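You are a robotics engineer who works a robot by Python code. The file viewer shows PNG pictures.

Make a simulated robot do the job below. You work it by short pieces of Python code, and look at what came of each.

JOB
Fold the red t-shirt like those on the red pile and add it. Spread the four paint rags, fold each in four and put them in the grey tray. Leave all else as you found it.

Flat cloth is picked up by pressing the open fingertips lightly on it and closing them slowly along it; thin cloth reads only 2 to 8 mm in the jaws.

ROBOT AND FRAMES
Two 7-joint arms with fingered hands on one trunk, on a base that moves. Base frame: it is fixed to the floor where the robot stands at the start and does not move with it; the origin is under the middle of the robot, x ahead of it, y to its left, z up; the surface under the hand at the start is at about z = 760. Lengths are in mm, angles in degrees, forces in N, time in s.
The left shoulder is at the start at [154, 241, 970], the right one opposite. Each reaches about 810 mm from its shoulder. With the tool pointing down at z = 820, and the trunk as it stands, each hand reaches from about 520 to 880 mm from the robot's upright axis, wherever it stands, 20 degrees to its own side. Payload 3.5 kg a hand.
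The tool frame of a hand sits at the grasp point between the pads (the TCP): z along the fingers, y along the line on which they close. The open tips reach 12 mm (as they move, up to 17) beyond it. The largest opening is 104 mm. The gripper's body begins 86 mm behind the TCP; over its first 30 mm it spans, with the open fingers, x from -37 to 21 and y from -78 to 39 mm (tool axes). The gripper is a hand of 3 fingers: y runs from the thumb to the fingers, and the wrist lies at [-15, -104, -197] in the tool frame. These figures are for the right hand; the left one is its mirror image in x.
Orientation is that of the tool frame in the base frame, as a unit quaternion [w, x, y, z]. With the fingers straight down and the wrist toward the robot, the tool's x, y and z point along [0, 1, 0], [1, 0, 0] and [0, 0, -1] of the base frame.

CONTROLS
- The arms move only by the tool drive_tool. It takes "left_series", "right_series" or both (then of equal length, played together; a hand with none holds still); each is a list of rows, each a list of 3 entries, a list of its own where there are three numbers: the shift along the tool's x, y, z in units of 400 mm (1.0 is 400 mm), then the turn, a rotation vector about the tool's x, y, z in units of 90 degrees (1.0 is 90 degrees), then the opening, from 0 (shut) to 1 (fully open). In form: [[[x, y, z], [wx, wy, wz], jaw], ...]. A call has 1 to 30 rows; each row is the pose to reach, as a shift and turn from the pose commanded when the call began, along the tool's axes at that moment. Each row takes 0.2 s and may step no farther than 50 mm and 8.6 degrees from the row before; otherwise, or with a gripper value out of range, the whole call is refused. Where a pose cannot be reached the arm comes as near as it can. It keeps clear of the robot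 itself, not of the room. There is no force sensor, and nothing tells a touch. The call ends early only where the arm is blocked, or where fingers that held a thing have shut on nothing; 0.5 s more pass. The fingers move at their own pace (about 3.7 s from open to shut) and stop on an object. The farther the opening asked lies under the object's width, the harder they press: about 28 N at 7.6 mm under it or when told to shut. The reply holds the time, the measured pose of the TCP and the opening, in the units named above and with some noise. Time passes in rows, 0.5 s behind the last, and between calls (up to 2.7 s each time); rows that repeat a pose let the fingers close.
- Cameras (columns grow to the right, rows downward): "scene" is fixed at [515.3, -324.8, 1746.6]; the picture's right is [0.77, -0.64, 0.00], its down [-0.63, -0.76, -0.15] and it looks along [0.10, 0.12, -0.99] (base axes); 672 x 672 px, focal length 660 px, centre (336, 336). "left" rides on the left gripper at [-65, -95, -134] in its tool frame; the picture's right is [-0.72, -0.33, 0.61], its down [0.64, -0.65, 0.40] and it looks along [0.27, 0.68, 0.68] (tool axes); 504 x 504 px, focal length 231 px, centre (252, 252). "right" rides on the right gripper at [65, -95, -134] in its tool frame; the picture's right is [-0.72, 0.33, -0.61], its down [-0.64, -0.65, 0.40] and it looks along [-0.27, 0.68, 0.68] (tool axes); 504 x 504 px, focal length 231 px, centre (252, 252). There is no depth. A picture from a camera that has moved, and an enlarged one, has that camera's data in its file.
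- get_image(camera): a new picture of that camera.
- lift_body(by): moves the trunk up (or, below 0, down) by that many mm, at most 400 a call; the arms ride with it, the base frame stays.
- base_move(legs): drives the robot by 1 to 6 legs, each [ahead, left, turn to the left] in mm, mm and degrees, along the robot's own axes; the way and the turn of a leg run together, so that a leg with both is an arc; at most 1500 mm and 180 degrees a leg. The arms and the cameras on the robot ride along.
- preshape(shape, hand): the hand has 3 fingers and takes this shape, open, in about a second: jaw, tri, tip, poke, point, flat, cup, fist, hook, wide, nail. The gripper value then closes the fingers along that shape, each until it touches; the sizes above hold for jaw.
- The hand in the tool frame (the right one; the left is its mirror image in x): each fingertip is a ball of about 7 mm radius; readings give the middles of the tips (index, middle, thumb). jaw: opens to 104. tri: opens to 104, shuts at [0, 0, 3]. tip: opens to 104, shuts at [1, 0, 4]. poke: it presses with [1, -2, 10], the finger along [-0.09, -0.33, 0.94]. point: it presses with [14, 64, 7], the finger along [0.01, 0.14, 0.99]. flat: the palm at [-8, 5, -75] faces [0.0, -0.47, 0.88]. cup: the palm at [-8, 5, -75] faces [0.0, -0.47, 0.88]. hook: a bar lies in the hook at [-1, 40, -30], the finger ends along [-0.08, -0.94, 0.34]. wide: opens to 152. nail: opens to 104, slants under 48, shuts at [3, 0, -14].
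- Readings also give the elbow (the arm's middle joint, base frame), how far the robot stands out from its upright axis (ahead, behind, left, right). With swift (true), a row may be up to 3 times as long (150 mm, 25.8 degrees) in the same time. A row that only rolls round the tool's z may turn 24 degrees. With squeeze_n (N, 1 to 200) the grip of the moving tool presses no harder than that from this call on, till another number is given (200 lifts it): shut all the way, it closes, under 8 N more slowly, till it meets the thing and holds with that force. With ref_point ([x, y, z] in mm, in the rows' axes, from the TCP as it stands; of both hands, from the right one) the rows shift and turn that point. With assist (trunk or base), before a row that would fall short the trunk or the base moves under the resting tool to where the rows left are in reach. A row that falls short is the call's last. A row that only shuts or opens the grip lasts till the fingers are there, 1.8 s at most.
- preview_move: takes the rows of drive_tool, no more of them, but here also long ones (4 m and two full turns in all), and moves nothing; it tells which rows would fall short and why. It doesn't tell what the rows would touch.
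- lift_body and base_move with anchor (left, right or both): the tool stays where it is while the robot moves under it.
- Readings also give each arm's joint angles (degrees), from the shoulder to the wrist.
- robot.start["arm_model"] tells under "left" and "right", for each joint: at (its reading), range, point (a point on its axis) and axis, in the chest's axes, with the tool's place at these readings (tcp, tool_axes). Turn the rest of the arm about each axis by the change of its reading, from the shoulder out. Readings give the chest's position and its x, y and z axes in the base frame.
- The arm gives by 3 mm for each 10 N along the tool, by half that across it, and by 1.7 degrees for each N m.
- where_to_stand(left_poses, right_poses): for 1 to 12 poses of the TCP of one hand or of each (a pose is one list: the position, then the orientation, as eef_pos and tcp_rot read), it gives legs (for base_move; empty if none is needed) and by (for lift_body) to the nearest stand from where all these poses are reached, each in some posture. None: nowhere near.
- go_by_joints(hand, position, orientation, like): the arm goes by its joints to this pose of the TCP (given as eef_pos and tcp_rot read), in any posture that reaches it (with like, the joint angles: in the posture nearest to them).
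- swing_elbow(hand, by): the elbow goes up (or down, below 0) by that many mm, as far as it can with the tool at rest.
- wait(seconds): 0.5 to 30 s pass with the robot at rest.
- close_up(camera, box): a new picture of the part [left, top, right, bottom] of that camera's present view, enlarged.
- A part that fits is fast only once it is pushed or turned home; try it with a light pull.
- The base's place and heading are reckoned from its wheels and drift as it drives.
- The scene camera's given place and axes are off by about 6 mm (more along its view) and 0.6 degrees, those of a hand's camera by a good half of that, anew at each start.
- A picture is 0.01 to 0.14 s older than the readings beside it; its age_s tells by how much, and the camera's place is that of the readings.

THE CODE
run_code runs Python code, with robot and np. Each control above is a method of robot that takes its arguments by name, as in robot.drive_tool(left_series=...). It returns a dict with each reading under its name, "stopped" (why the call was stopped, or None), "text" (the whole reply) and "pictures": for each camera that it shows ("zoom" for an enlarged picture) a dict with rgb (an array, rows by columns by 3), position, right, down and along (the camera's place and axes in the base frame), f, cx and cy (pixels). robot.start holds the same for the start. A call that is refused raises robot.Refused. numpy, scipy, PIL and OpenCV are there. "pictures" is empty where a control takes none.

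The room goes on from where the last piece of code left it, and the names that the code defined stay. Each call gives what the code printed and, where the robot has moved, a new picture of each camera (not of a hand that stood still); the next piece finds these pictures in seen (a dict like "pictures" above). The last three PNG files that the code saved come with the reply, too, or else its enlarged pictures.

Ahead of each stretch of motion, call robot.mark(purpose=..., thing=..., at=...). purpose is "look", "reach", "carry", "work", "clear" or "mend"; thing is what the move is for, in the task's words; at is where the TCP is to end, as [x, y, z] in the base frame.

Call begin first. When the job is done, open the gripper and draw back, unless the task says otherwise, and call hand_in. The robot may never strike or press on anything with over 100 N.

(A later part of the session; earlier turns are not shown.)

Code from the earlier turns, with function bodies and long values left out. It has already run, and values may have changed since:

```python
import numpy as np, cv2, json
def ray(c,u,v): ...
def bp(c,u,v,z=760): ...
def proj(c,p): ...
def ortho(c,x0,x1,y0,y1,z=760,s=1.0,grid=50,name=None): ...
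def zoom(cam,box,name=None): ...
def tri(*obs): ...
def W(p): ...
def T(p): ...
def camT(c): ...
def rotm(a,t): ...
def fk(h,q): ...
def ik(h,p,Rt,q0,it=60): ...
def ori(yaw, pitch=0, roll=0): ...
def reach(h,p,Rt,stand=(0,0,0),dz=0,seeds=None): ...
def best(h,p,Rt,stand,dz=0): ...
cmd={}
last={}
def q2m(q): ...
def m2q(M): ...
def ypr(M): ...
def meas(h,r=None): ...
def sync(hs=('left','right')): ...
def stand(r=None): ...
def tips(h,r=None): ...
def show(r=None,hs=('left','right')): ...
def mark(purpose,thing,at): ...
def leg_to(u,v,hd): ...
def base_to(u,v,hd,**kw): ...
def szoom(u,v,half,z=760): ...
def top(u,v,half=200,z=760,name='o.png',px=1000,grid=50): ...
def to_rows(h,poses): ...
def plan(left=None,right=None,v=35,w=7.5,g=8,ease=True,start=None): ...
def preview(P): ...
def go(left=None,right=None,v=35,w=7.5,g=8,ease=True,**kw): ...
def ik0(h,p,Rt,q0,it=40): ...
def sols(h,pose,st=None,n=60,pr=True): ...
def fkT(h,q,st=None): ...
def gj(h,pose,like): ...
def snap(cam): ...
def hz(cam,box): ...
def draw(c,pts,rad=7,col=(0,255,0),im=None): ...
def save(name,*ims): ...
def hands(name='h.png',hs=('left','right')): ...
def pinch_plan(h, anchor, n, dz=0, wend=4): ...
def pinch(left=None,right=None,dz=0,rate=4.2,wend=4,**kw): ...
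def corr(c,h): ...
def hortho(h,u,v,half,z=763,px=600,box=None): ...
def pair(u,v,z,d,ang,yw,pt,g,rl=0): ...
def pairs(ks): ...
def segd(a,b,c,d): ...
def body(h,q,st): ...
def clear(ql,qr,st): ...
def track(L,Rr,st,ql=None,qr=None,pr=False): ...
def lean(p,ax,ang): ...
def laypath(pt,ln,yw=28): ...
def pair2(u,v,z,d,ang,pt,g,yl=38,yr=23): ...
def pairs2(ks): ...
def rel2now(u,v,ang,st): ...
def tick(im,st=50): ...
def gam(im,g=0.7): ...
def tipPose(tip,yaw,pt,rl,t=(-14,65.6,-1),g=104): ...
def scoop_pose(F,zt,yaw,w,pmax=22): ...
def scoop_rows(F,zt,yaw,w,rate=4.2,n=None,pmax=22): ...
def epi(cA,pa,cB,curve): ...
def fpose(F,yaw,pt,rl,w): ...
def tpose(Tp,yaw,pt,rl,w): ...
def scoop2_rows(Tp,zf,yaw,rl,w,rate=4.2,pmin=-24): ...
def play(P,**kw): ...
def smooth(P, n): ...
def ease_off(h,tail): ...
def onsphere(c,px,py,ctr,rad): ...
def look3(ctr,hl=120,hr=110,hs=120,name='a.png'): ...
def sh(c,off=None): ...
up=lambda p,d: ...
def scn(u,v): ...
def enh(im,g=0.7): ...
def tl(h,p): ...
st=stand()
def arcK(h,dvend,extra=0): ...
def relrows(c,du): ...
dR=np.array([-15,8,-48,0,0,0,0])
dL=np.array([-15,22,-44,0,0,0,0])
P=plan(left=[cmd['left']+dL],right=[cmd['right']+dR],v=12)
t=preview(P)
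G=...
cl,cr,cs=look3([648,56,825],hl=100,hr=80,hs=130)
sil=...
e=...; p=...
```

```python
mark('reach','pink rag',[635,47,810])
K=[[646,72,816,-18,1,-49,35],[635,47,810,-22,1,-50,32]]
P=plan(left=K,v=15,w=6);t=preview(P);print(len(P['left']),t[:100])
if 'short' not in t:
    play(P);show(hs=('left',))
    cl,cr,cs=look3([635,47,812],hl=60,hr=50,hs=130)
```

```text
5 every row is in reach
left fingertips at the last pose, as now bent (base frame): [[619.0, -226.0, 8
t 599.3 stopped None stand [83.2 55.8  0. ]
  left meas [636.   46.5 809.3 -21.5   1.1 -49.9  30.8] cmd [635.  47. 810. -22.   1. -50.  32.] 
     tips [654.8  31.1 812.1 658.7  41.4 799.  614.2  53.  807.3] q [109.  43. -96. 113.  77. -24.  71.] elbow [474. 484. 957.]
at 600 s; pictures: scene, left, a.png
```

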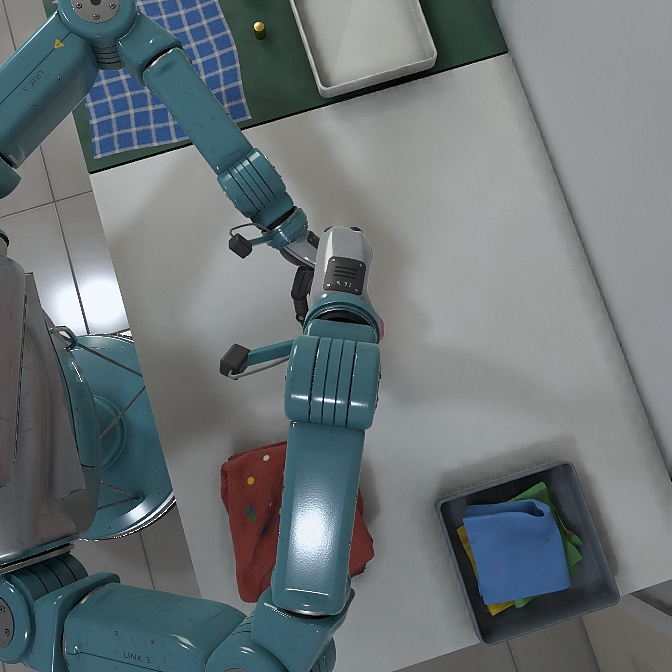

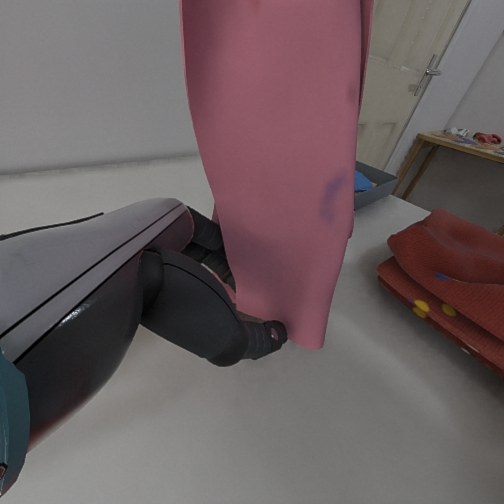

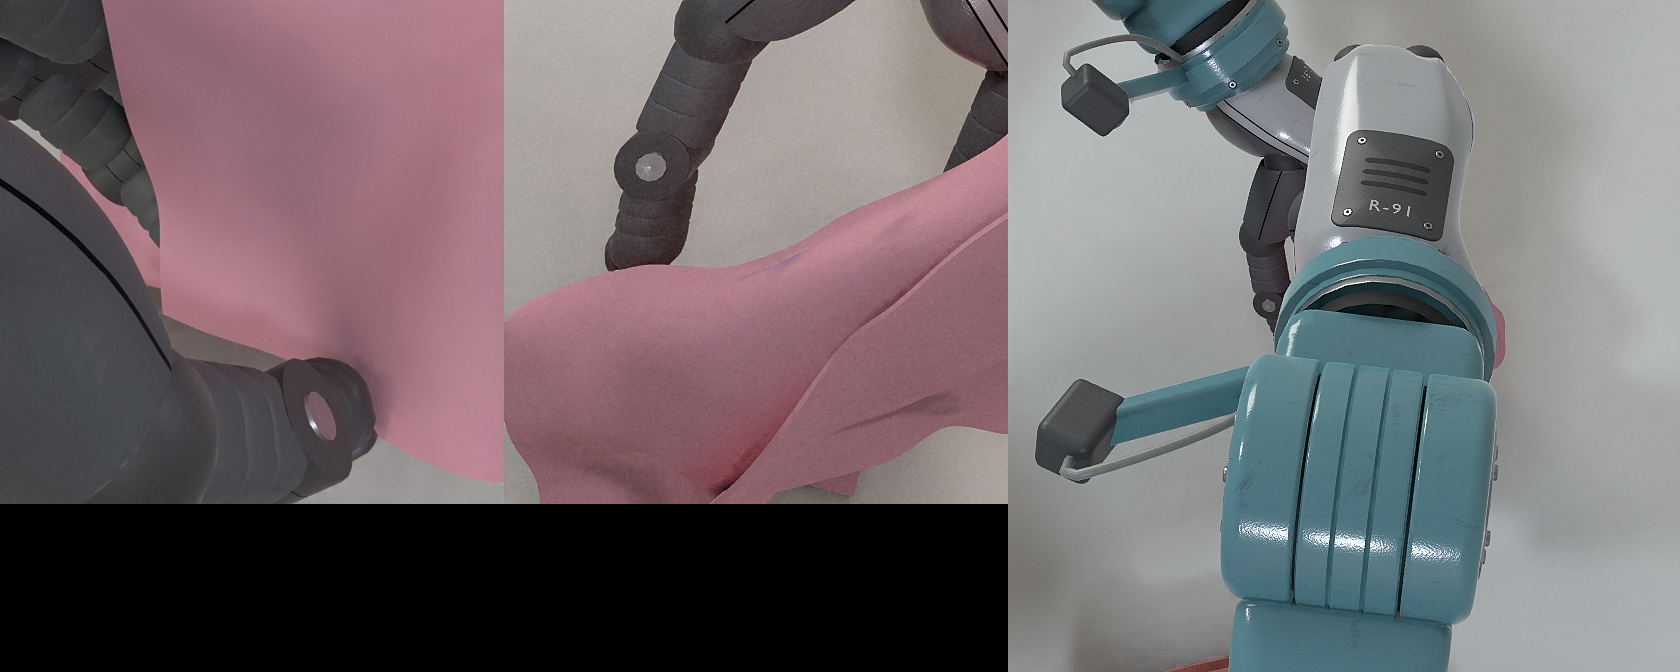

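```python
p=onsphere(cl,163,316,G,253)[1];print(p,tl('left',p))
pinch(left=0,dz=1.5,squeeze_n=12);show()
t=tips('left');print(np.linalg.norm((t[0]+t[1])/2-t[2]),np.linalg.norm(cmd['left'][:3]-cmd['right'][:3]))
cl,cr,cs=look3([635,47,812],hl=60,hr=80,hs=130)
```

```text
[649.3  55.2 789.1] [24.   8.8  3.2]
t 602.5 stopped None stand [83.2 55.8  0. ]
  left meas [636.1  46.8 810.2 -21.5   1.1 -49.9   8.7] cmd [635.   47.  811.5 -22.    1.  -50.    0. ] 
     tips [640.3  38.4 812.4 646.8  49.8 801.4 631.8  49.  810.1] q [109.  43. -96. 113.  78. -24.  71.] elbow [473. 485. 957.]
  right meas [ 654.1   56.9 1042.8   61.8    5.9    2.2    0. ] cmd [ 655.   58. 1042.   62.    6.    2.    0.] 
     tips [ 650.7   62.5 1039.6  664.    54.3 1037.1  652.3   52.5 1038.3] q [138.  25. -78.  83. 112. -71.   5.] elbow [ 491. -281. 1104.]
13.116116040962739 231.62739475286608
at 602 s; pictures: scene, left, a.png
```

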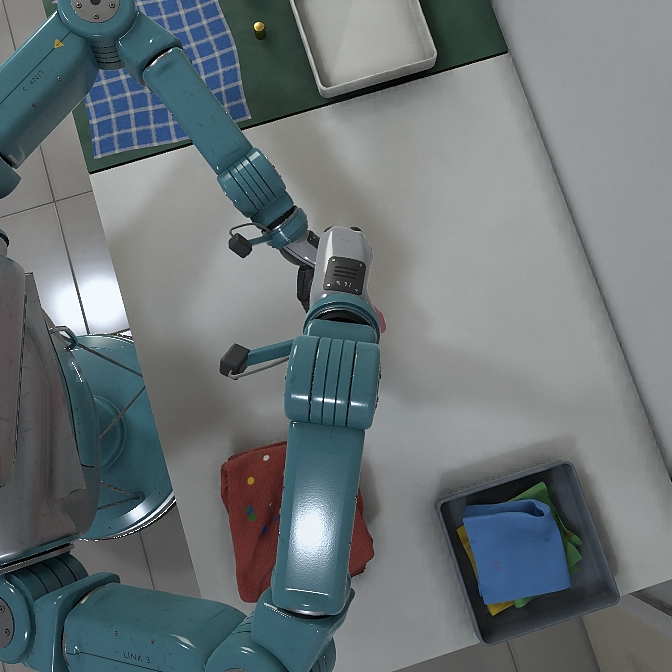

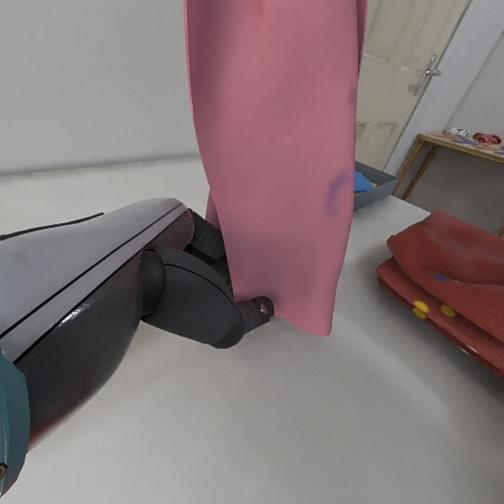

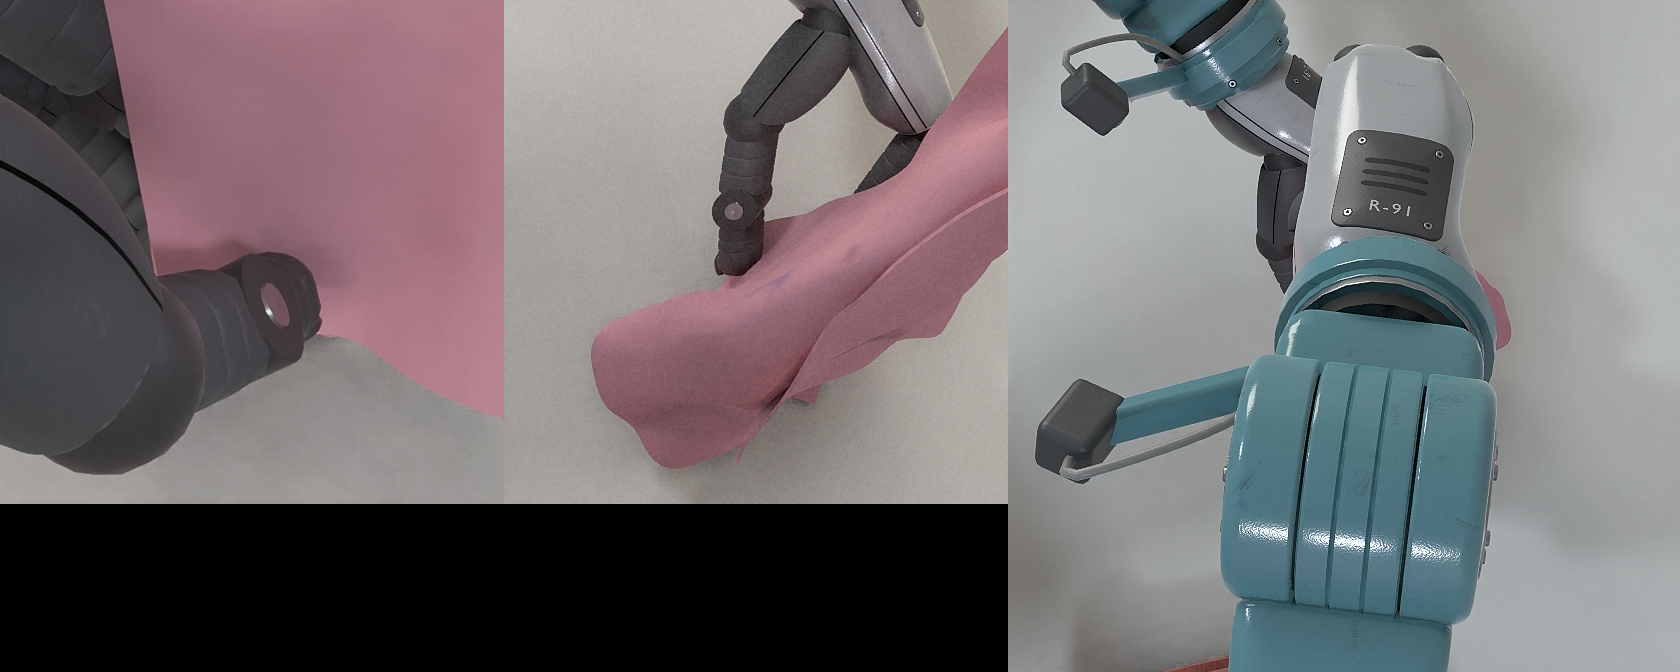

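```python
RK=np.array([[642,53,1044,53,6,9,0],[602,46,1044,39,5,22,0],[557,40,1040,26,3,36,0],[526,36,1030,18,2,45,0]],float)
D=np.array([[-16,58,-213],[-8,138,-172],[2,202,-88],[4,220,12]],float);print(np.linalg.norm(D,axis=1))
LK=np.c_[RK[:,:3]+D,[[-22,1,-43,0],[-24,2,-28,0],[-25,2,-11,0],[-26,2,4,0]]]
P=plan(left=LK,right=RK,v=24,w=6)
print(len(P['left']),np.linalg.norm(P['left'][:,:3]-P['right'][:,:3],axis=1).round())
print(track(P['left'],P['right'],st,ql=last['r']['left_joint angles'],qr=last['r']['right_joint angles']));t=preview(P);print(t[:200])
if 'short' not in t:
    mark('work','pink rag',[528,146,1036])
    play(P);show()
    save('a.png',enh(corr(hz('left',[200,0,504,354]),'left')['rgb'],0.8),enh(snap('right')['rgb'],0.7),gam(szoom(520,150,190,930)['rgb'],0.8))
```

```text
[221.3 220.7 220.3 220.4]
16 [229. 225. 222. 220. 220. 220. 221. 221. 221. 222. 221. 219. 218. 218. 219. 220.]
(0, 14, 116)
every row is in reach
left fingertips at the last pose, as now bent (base frame): [[588.0, 22.0, 1038.0], [601.0, 32.0, 1041.0], [584.0, 35.0, 1041.0]]
right fingertips at the last pose, as now bent (
t 606.3 stopped None stand [83.3 55.9  0. ]
  left meas [ 530.   255.6 1041.5  -25.9    1.8    4.1    7.6] cmd [ 530.  256. 1042.  -26.    2.    4.    0.] 
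     tips [ 534.1  247.7 1037.8  541.4  262.8 1040.5  525.8  256.1 1041.8] q [153.  58. -76. 123. 107. -91.  44.] elbow [ 366.  541. 1101.]
  right meas [ 524.9   34.9 1030.8   18.     1.8   45.1    0. ] cmd [ 526.   36. 1030.   18.    2.   45.    0.] 
     tips [ 525.6   41.9 1032.2  528.    32.4 1019.8  519.3   35.5 1027.3] q [144.  53. -84. 130. 102. -48.  86.] elbow [ 406. -406. 1087.]
at 608 s; pictures: scene, right, left, a.png
```

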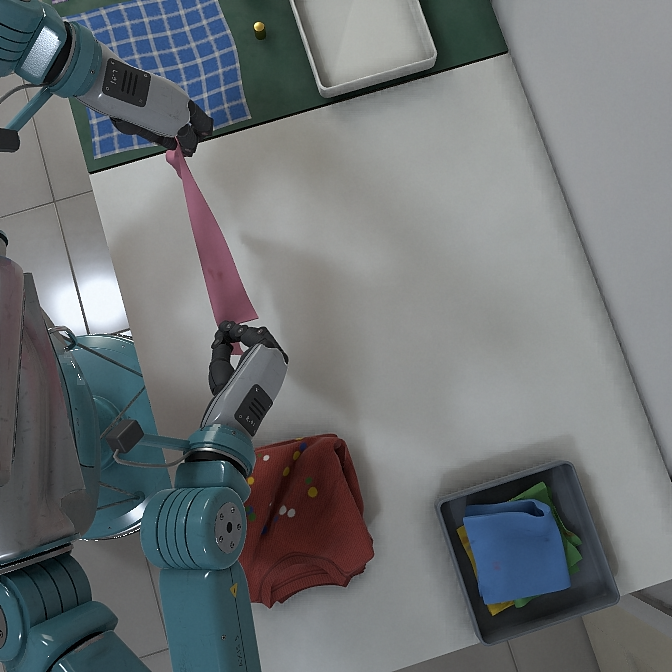

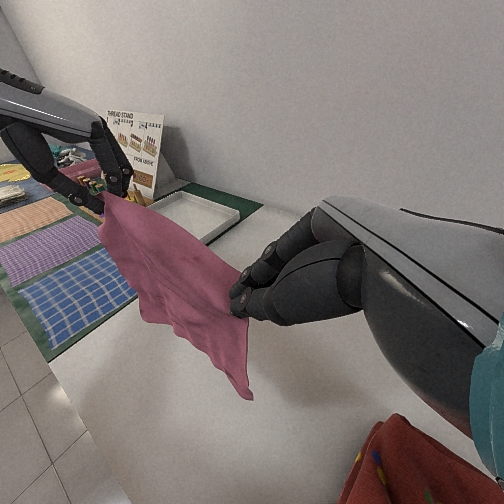

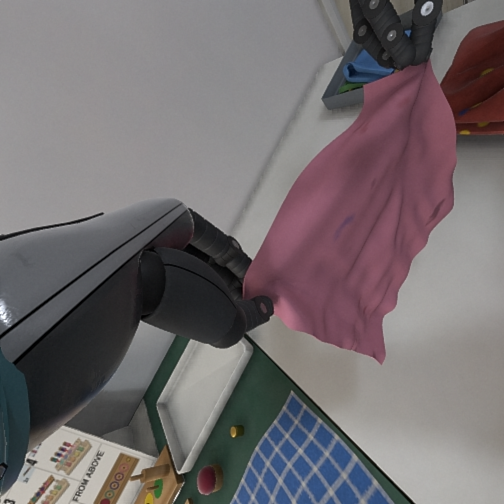

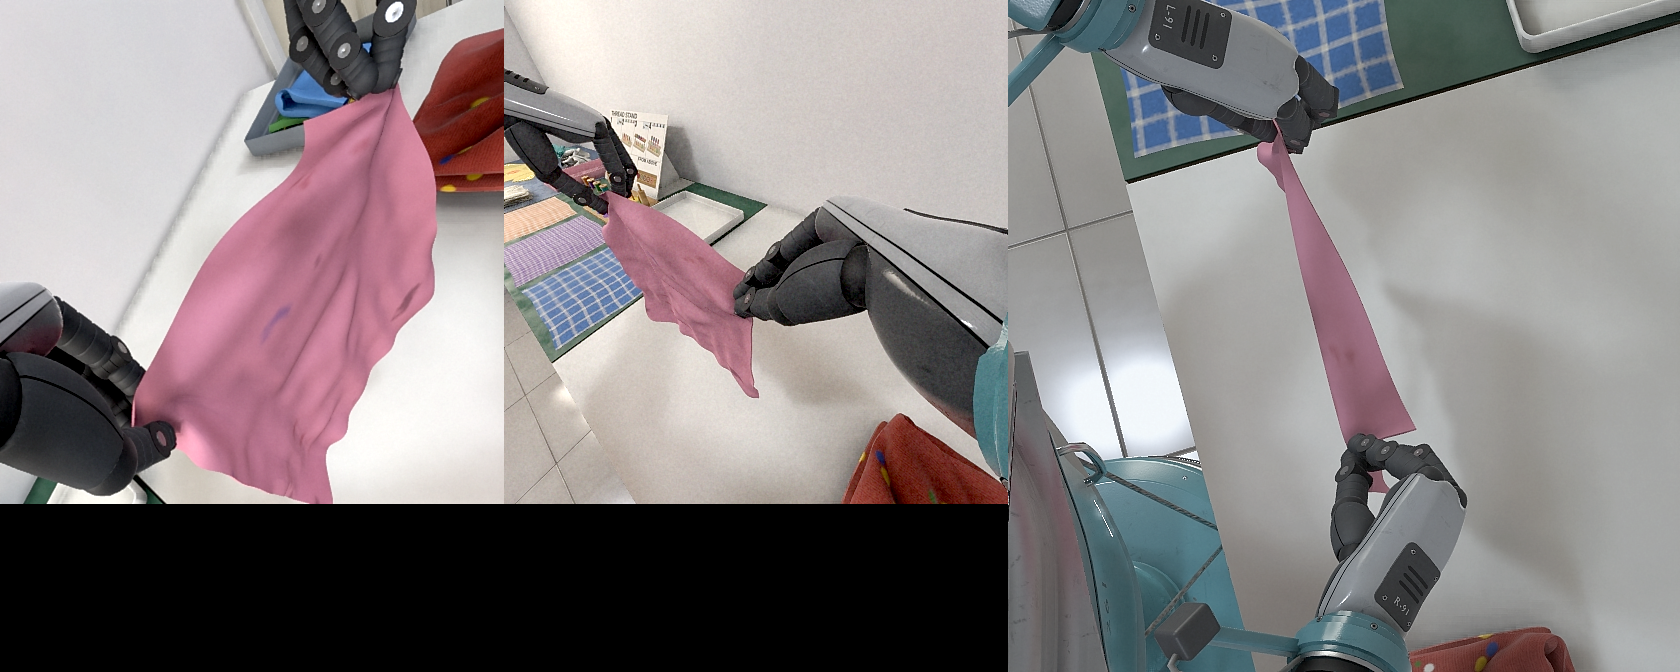

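```python
cl=corr(hz('left',[300,40,504,244]),'left');cr=corr(hz('right',[110,240,290,420]),'right');cs=szoom(530,40,60,850)
save('a.png',enh(cl['rgb'],0.9),enh(cr['rgb'],0.8),enh(cs['rgb'],0.8))
f=snap('left');g=snap('right')
print('BL',tri((f,383,363),(g,143,322)))
print(onsphere(g,252,398,cmd['right'][:3],212))
```

```text
BL (array([498.9, 269.2, 822.8]), [0.7, 0.7])
[array([ 439.1,  -50.7, 1202.9]), array([519.6,  42.1, 818.2])]
at 608 s; pictures: a.png
```

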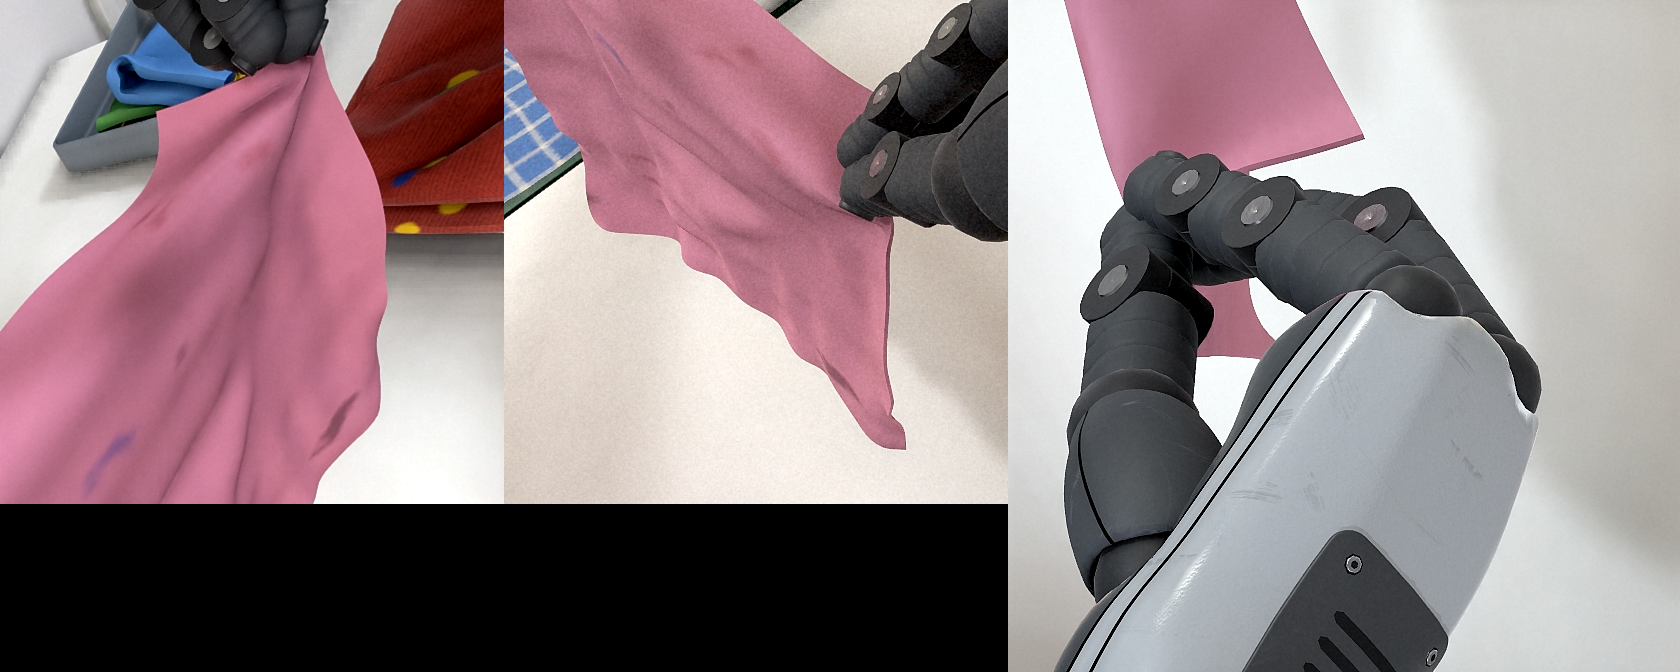

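```python
prof=np.array([(532,1008),(548,980),(586,953),(644,897),(708,833),(753,799),(788,781)],float)
LK=[[u+d,256,z,-27,pt,rl,0] for (u,z),d,pt,rl in zip(prof,[2,3,4,5,5,5,5],[2,2,0,-3,-7,-10,-12],[4,4,3,2,0,0,0])]
RK=[[u-d,36,z+e,18,pt,rl,0] for (u,z),d,e,pt,rl in zip(prof,[2,2,3,5,7,9,10],[-10,-8,-7,-5,-2,1,3],[2,1,-1,-5,-9,-12,-14],[45,45,44,42,39,36,34])]
P=plan(left=LK,right=RK,v=26,w=6)
print(len(P['left']),track(P['left'],P['right'],st,ql=last['r']['left_joint angles'],qr=last['r']['right_joint angles']));t=preview(P);print(t[:100])
if 'short' not in t:
    mark('work','pink rag',[785,146,782])
    play(P);show()
    cs=top(690,140,190)
```

```text
16 (0, 11, 175)
every row is in reach
left fingertips at the last pose, as now bent (base frame): [[830.0, -78.0, 77
t 611.5 stopped None stand [83.2 55.8  0. ]
  left meas [793.2 256.4 779.6 -26.9 -12.   -0.4   7.6] cmd [793. 256. 781. -27. -12.   0.   0.] 
     tips [796.1 248.6 774.8 804.1 263.5 776.1 790.4 258.2 780. ] q [117.  32. -94.  69.  90. -65.  10.] elbow [504. 438. 993.]
  right meas [776.6  35.3 784.8  18.1 -13.9  34.    0. ] cmd [778.  36. 784.  18. -14.  34.   0.] 
     tips [777.2  42.5 784.1 777.6  30.  774.4 770.5  35.1 782.4] q [112.  22. -94.  63. 110. -52.  32.] elbow [ 527. -265.  974.]
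at 612 s; pictures: scene, right, left, o.png
```

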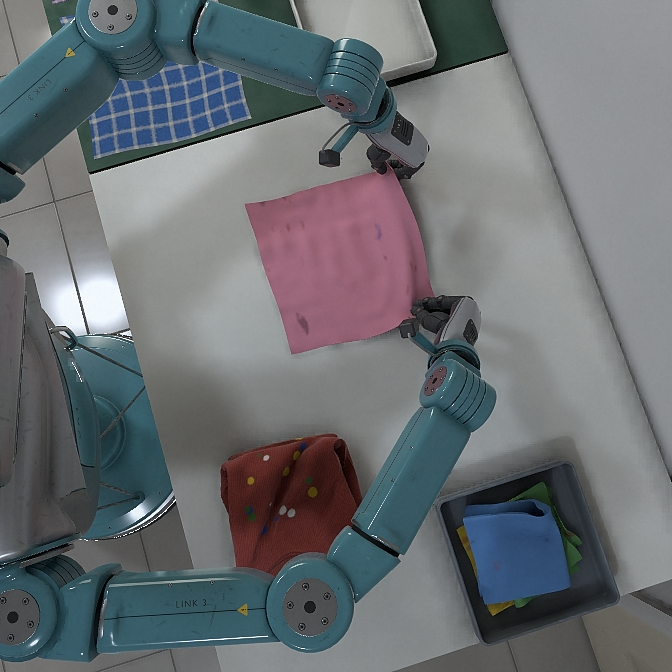

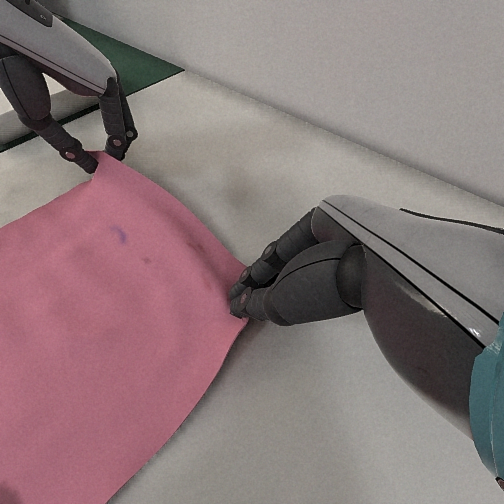

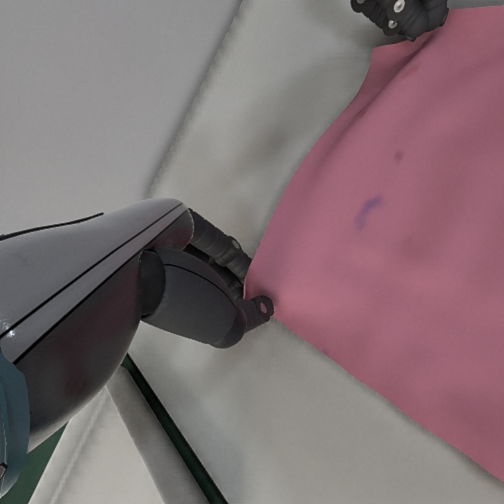

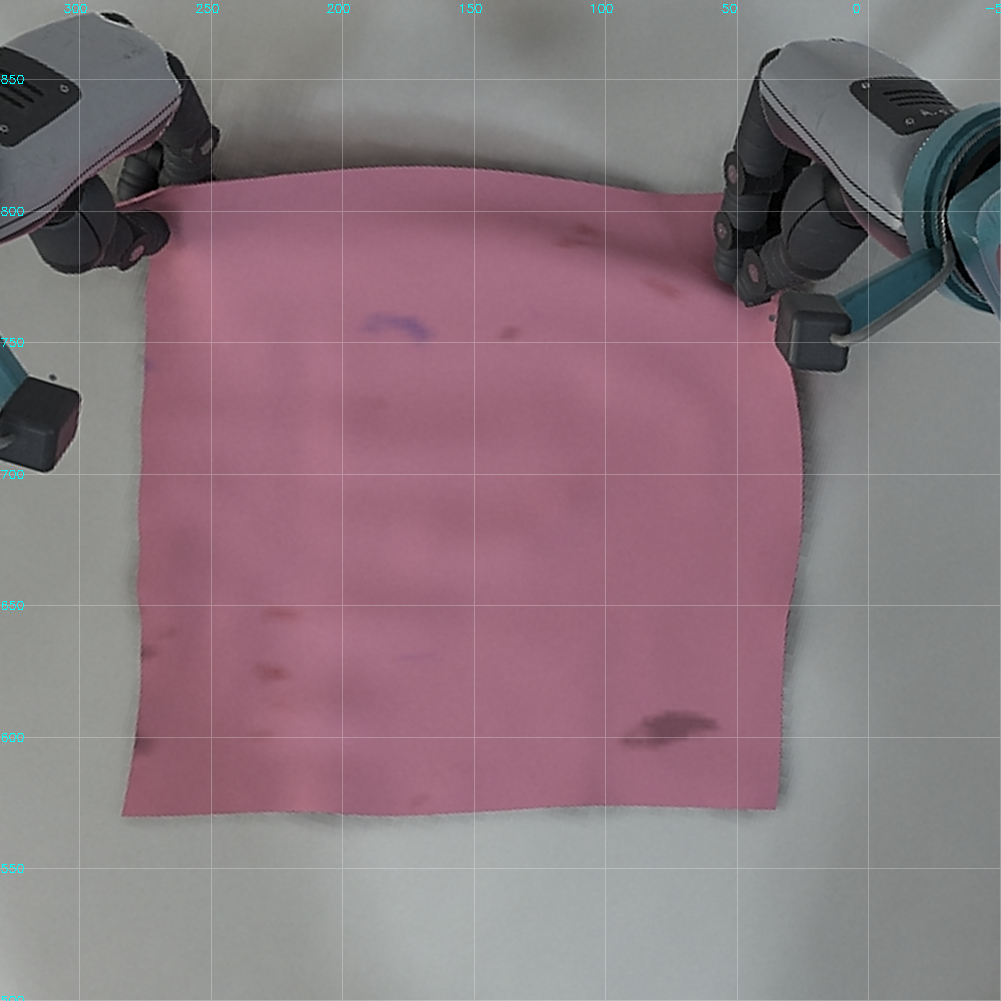

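```python
mark('clear','pink rag',[790,140,820])
L0=cmd['left'].copy();R0_=cmd['right'].copy()
rel={'left':np.array([L0+[2,0,0,0,0,0,6],L0+[6,-2,0,0,0,0,12],L0+[10,-3,-1,0,0,0,18],L0+[15,-3,-1,0,0,0,24],L0+[23,-2,-1,0,0,0,28],L0+[30,-1,4,0,0,0,30]]),
     'right':np.array([R0_+[1,-4,0,0,0,0,0],R0_+[2,-8,0,0,0,0,6],R0_+[4,-10,0,0,1,0,12],R0_+[6,-13,1,0,3,-1,18],R0_+[8,-18,3,0,5,-2,24],R0_+[10,-24,9,0,7,-4,28]])}
play(rel)
GL=np.array(tpose((563,257,765),-15,2,0,36));GR=np.array(tpose((565,49,765),15,2,0,36));GL[2]=GR[2]=769
mark('reach','pink rag',(GL+GR)/2)
P=plan(left=[[814,254,812,-27,-9,0,32],[700,255,840,-21,-2,0,36],up(GL,28)],right=[[780,14,818,18,-4,24,32],[690,35,845,16,0,10,36],up(GR,28)],v=35)
print(len(P['left']),track(P['left'],P['right'],st,ql=last['r']['left_joint angles'],qr=last['r']['right_joint angles']));t=preview(P);print(t[:100])
if 'short' not in t:
    play(P);show()
    cs=top(690,150,170)
    save('a.png',hortho('left',580,260,50),hortho('right',580,48,50))
```

```text
9 (0, 3, 65)
every row is in reach
left fingertips at the last pose, as now bent (base frame): [[652.0, -14.0, 79
t 615.6 stopped None stand [83.2 55.8  0. ]
  left meas [587.3 249.8 795.9 -14.7   2.1   0.   34. ] cmd [587.5 250.4 797.  -15.    2.    0.   36. ] 
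     tips [609.9 237.4 792.4 614.5 253.8 793.3 563.6 256.8 792.2] q [123.  63. -98. 141.  58. -71.  69.] elbow [ 393.  557. 1001.]
  right meas [588.3  55.1 797.3  15.2   2.1   0.3  36.1] cmd [589.5  55.6 797.   15.    2.    0.   36. ] 
     tips [610.6  67.5 794.9 615.   50.7 794.5 563.9  48.3 793. ] q [ 138.   18. -110.  126.   62.  -69.  102.] elbow [ 505. -249. 1093.]
at 616 s; pictures: scene, right, left, o.png, a.png
```

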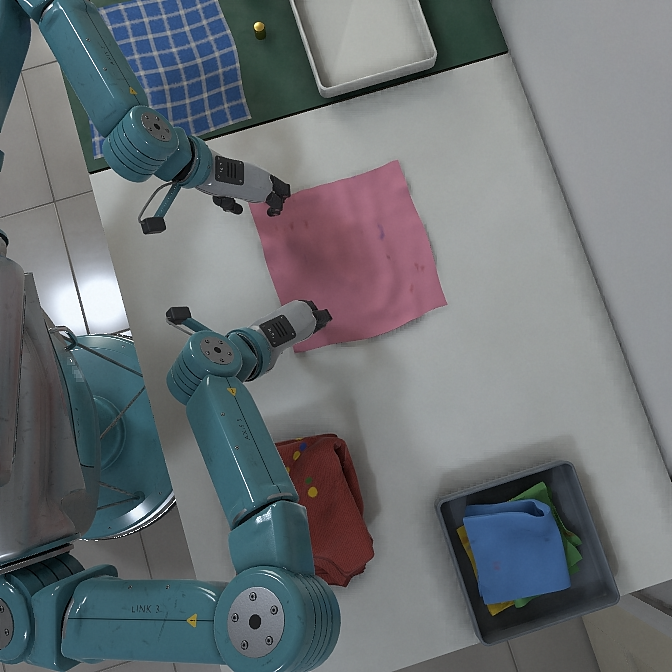

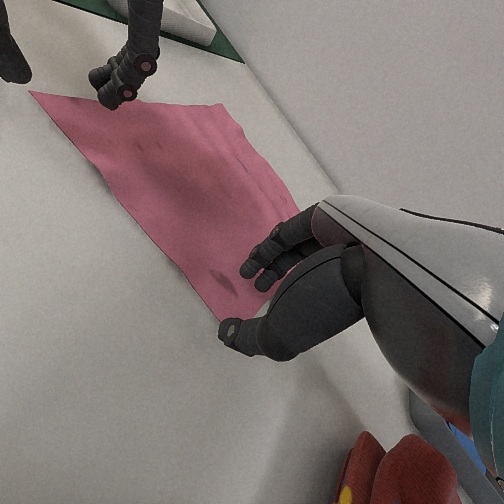

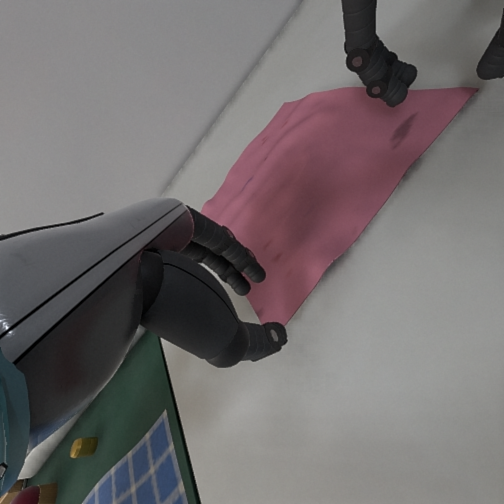

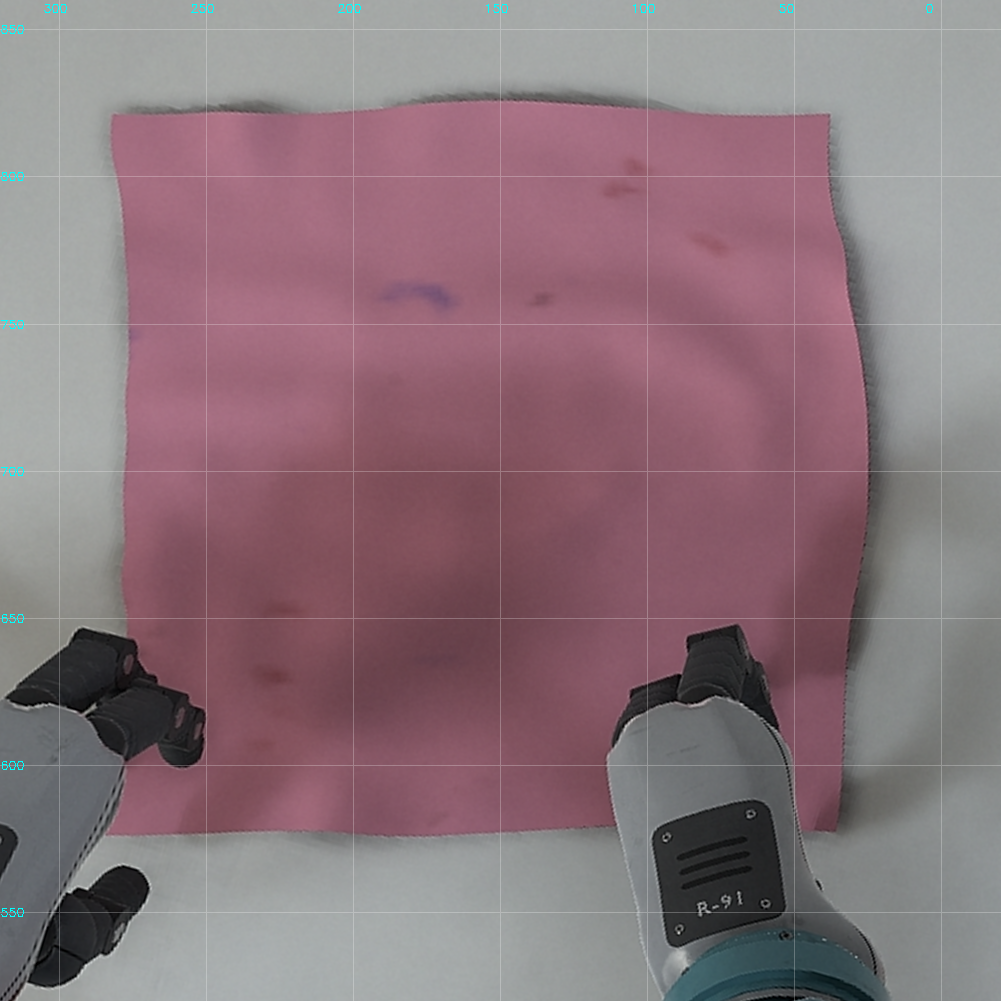

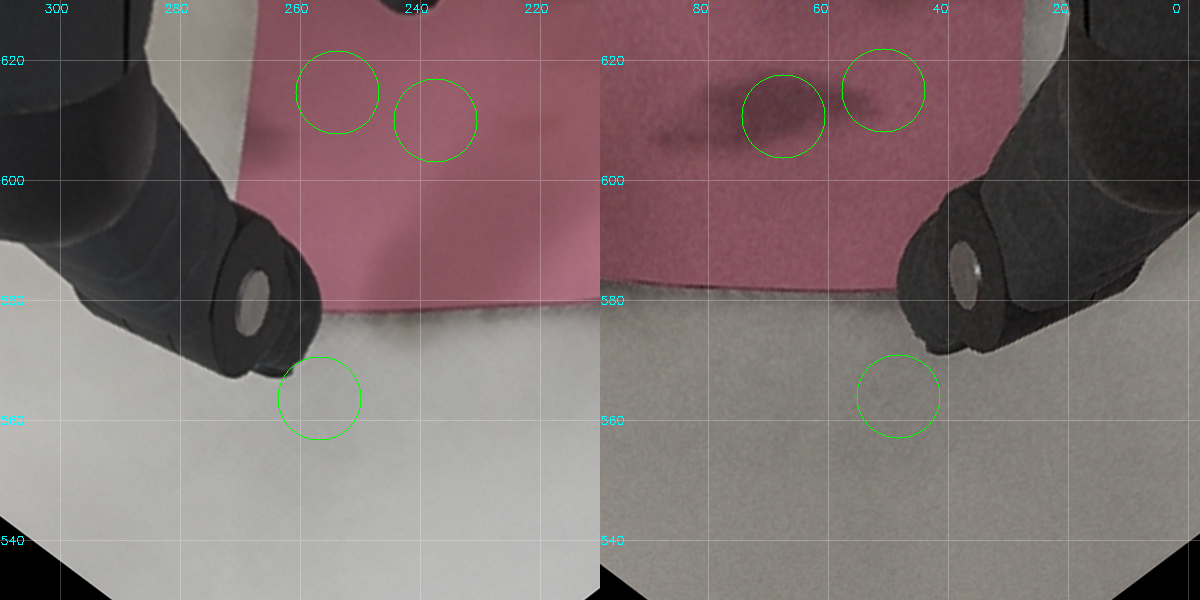

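```python
GL=np.array(tpose((568.5,254,765),-15,2,0,36));GR=np.array(tpose((572,49,765),15,2,0,36));GL[2]=GR[2]=769
go(left=[up(GL,8),GL],right=[up(GR,8),GR],v=14)
pinch(left=1,right=1,dz=-0.6,squeeze_n=10);show()
A0={h:cmd[h].copy() for h in cmd}
mark('work','pink rag',(A0['left']+A0['right'])/2+[175,4,17,0,0,0,0])
play({h:ease_off(h,[(3,0,15),(8,0,23),(14,0.3,30)]) for h in('left','right')});show()
save('a.png',enh(corr(hz('left',[170,200,350,380]),'left')['rgb'],0.8),enh(corr(hz('right',[154,200,334,380]),'right')['rgb'],0.7))
```

```text
t 619.4 stopped None stand [83.2 55.8  0. ]
  left meas [608.6 242.8 771.2 -14.9   2.2   0.1  10.3] cmd [608.5 243.3 769.  -15.    2.    0.    0. ] 
     tips [614.  235.3 770.  618.7 252.1 769.4 601.4 243.3 770.3] q [118.  60. -99. 136.  53. -68.  70.] elbow [408. 548. 988.]
  right meas [610.6  58.9 771.   15.2   2.1   0.3  10.1] cmd [612.   59.7 769.   15.    2.    0.    0. ] 
     tips [617.4  66.3 768.1 622.2  51.  768.4 605.8  59.4 769.9] q [ 133.   17. -112.  121.   58.  -67.  100.] elbow [ 515. -245. 1071.]
t 621.0 stopped None stand [83.2 55.8  0. ]
  left meas [622.4 243.6 798.6 -14.8   1.9  -0.    4.8] cmd [622.5 243.6 799.  -15.    2.    0.    0. ] 
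     tips [628.2 235.8 796.  631.8 253.4 796.7 616.6 245.6 797.5] q [121.  59. -96. 133.  60. -69.  66.] elbow [ 412.  544. 1000.]
  right meas [624.8  60.2 800.2  15.2   1.9   0.3   7.8] cmd [626.  60. 799.  15.   2.   0.   0.] 
     tips [631.4  68.2 797.1 634.6  50.7 798.3 620.2  59.7 799.1] q [ 137.   18. -111.  118.   64.  -66.   95.] elbow [ 508. -248. 1088.]
at 621 s; pictures: scene, right, left, a.png
```

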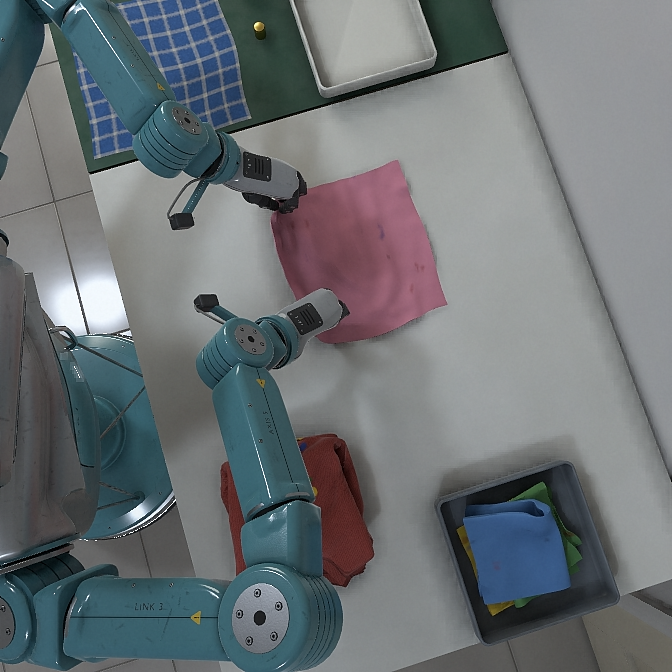

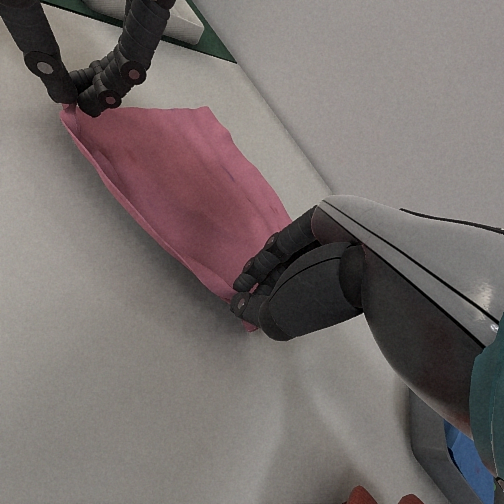

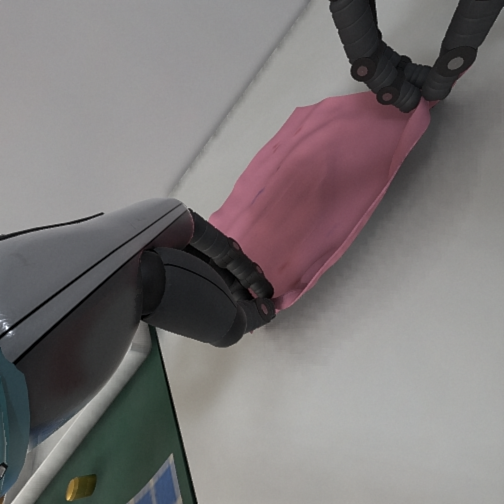

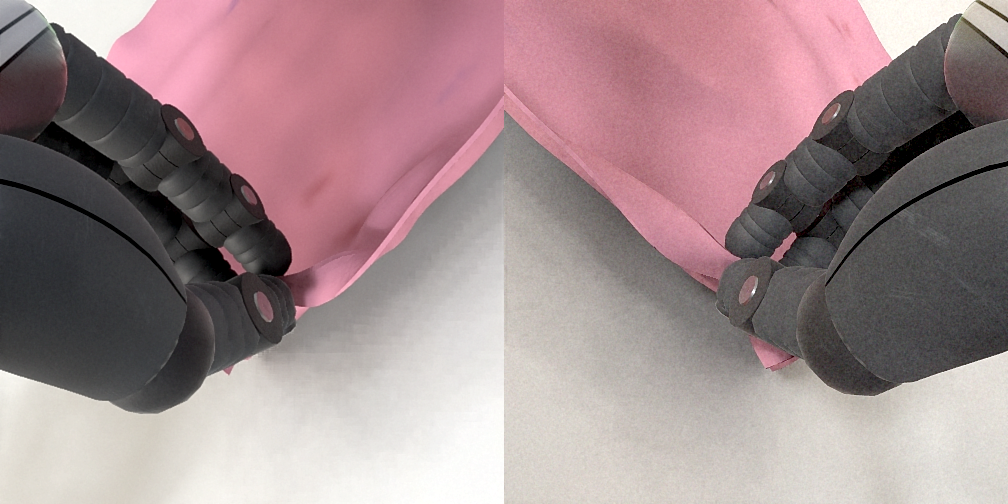

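```python
arc=[(43,828,0),(88,842,-4),(132,826,-9),(163,787,-14)]
def arcK2(h,end,dvend):
    a=A0[h];return [[a[0]+du,a[1]+dvend*du/end,z,a[3],pt,0,0] for du,z,pt in[(44,828,0),(92,843,-4),(138,827,-9),(end-8,796,-13),(end,786,-14)]]
P=plan(left=arcK2('left',178,4),right=arcK2('right',173,5),v=22);t=preview(P);print(t[:100])
if 'short' not in t:
    play(P);show()
    cs=top(750,150,150)
    save('a.png',enh(corr(hz('left',[170,150,400,380]),'left')['rgb'],0.8),enh(corr(hz('right',[104,150,334,380]),'right')['rgb'],0.7))
```

```text
every row is in reach
left fingertips at the last pose, as now bent (base frame): [[822.0, -83.0, 77
t 624.1 stopped None stand [83.2 55.8  0. ]
  left meas [786.5 247.2 784.8 -14.9 -13.7  -0.    3.7] cmd [786.5 247.3 786.  -15.  -14.    0.    0. ] 
     tips [790.4 239.6 779.1 795.2 257.2 781.2 780.3 249.1 785. ] q [118.  31. -95.  72.  85. -69.  27.] elbow [ 505.  432. 1000.]
  right meas [784.1  64.2 786.2  15.  -14.    0.    7.8] cmd [785.   64.7 786.   15.  -14.    0.    0. ] 
     tips [790.4  72.5 781.  793.1  54.5 782.5 779.4  63.6 786.4] q [ 122.    1. -105.   52.   93.  -66.   38.] elbow [ 534. -157. 1019.]
at 624 s; pictures: scene, right, left, o.png, a.png
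```

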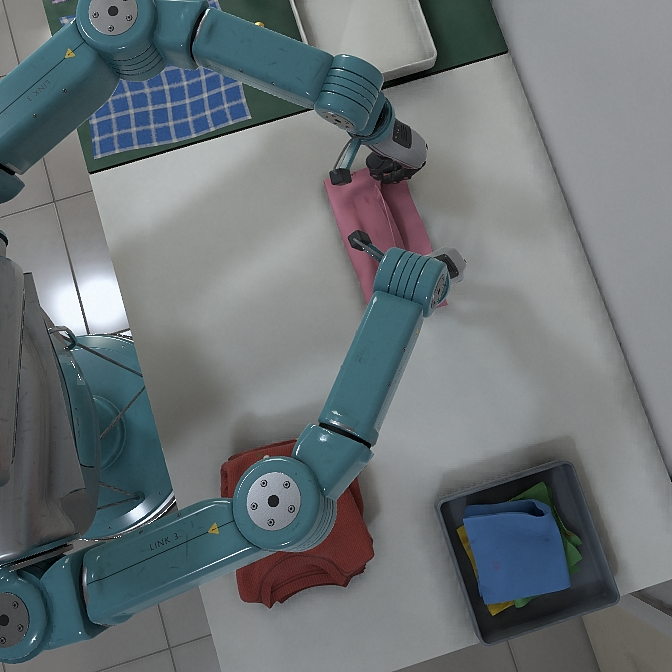

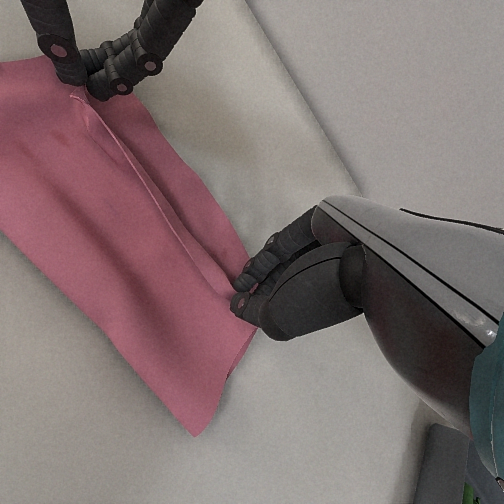

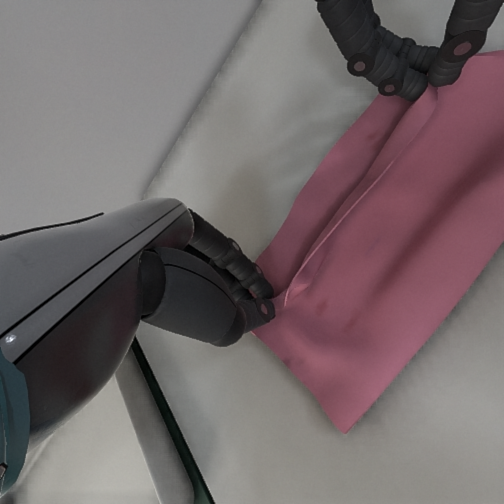

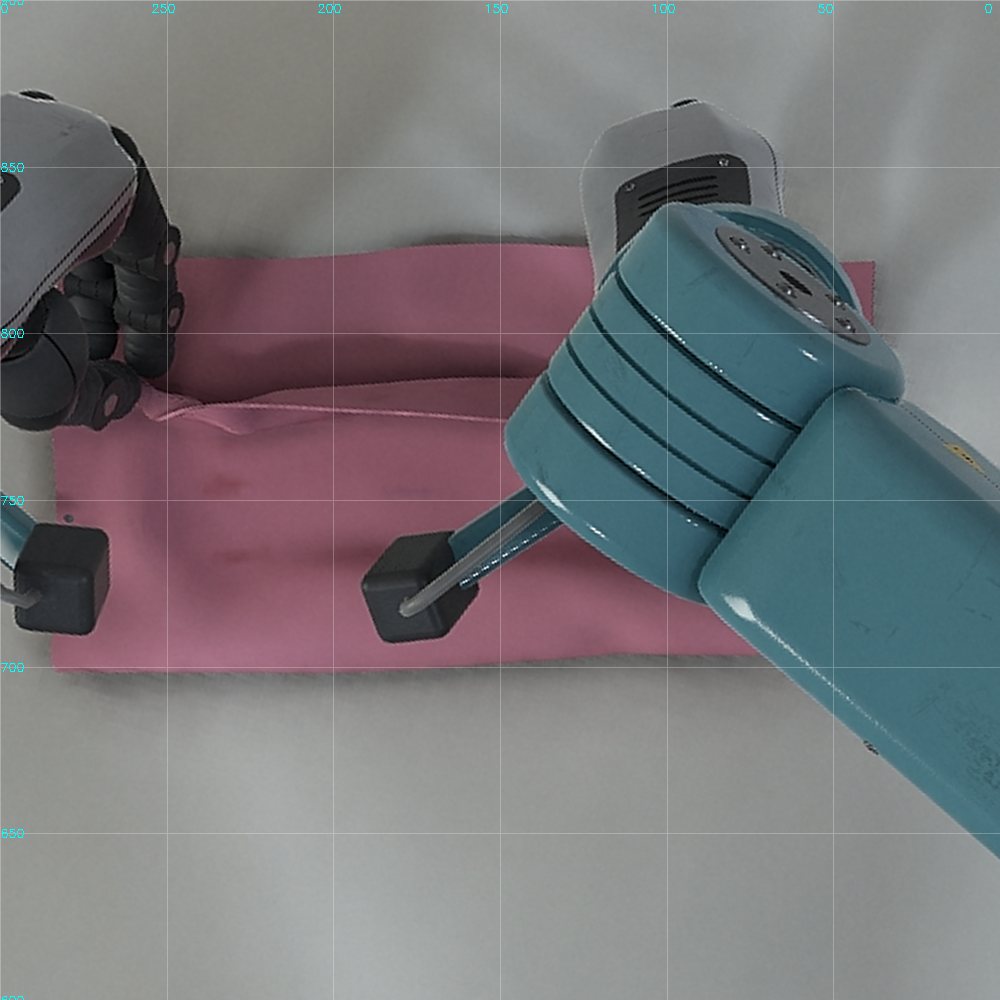

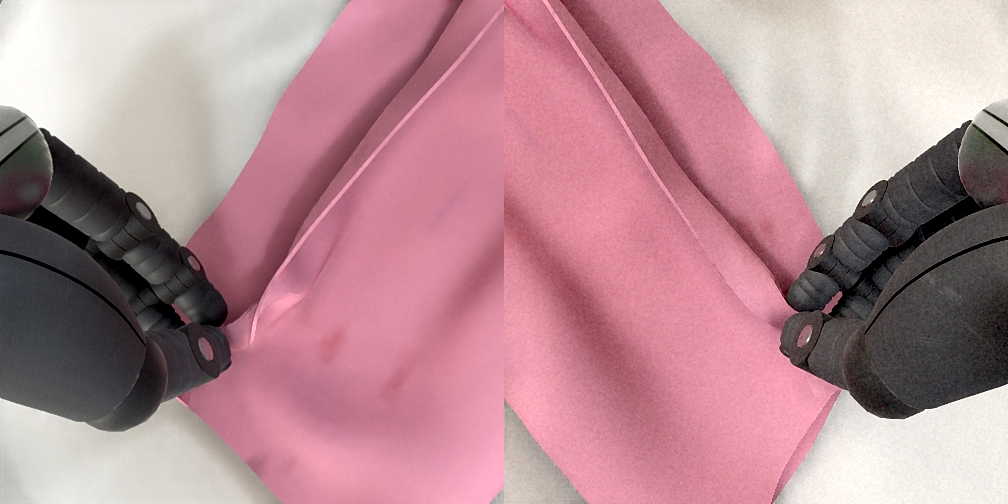

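```python
L0=cmd['left'].copy();R0_=cmd['right'].copy()
def relrows(c,du):
    return np.array([c+[du,0,0,0,0,0,0],c+[du+1,0,0,0,1,0,7],c+[du+2,0,0,0,2,0,14],c+[du+3,0,0,0,3,0,21],c+[du+3,0,0,0,4,0,28],c+[du+3,0,0,0,5,0,34]])
play({'left':relrows(L0,3),'right':relrows(R0_,1)});show()
cs=top(760,150,150)
cl=corr(hz('left',[170,150,400,380]),'left');cr=corr(hz('right',[104,150,334,380]),'right')
save('a.png',enh(cl['rgb'],1.0),enh(cr['rgb'],1.0))
```

```text
t 625.9 stopped None stand [83.2 55.8  0. ]
  left meas [792.7 247.3 784.8 -15.1  -9.   -0.2  31.7] cmd [792.5 247.3 786.  -15.   -9.    0.   34. ] 
     tips [812.2 236.3 776.6 818.4 251.8 778.  768.9 253.  785.3] q [119.  34. -97.  76.  83. -63.  30.] elbow [ 499.  444. 1002.]
  right meas [788.   64.3 786.2  15.   -9.4   0.1  32.9] cmd [789.   64.7 786.   15.   -9.    0.   34. ] 
     tips [809.1  76.6 778.2 812.8  60.4 779.  764.1  57.8 787.5] q [ 124.    4. -108.   60.   90.  -61.   44.] elbow [ 534. -172. 1028.]
at 626 s; pictures: scene, right, left, o.png, a.png
```

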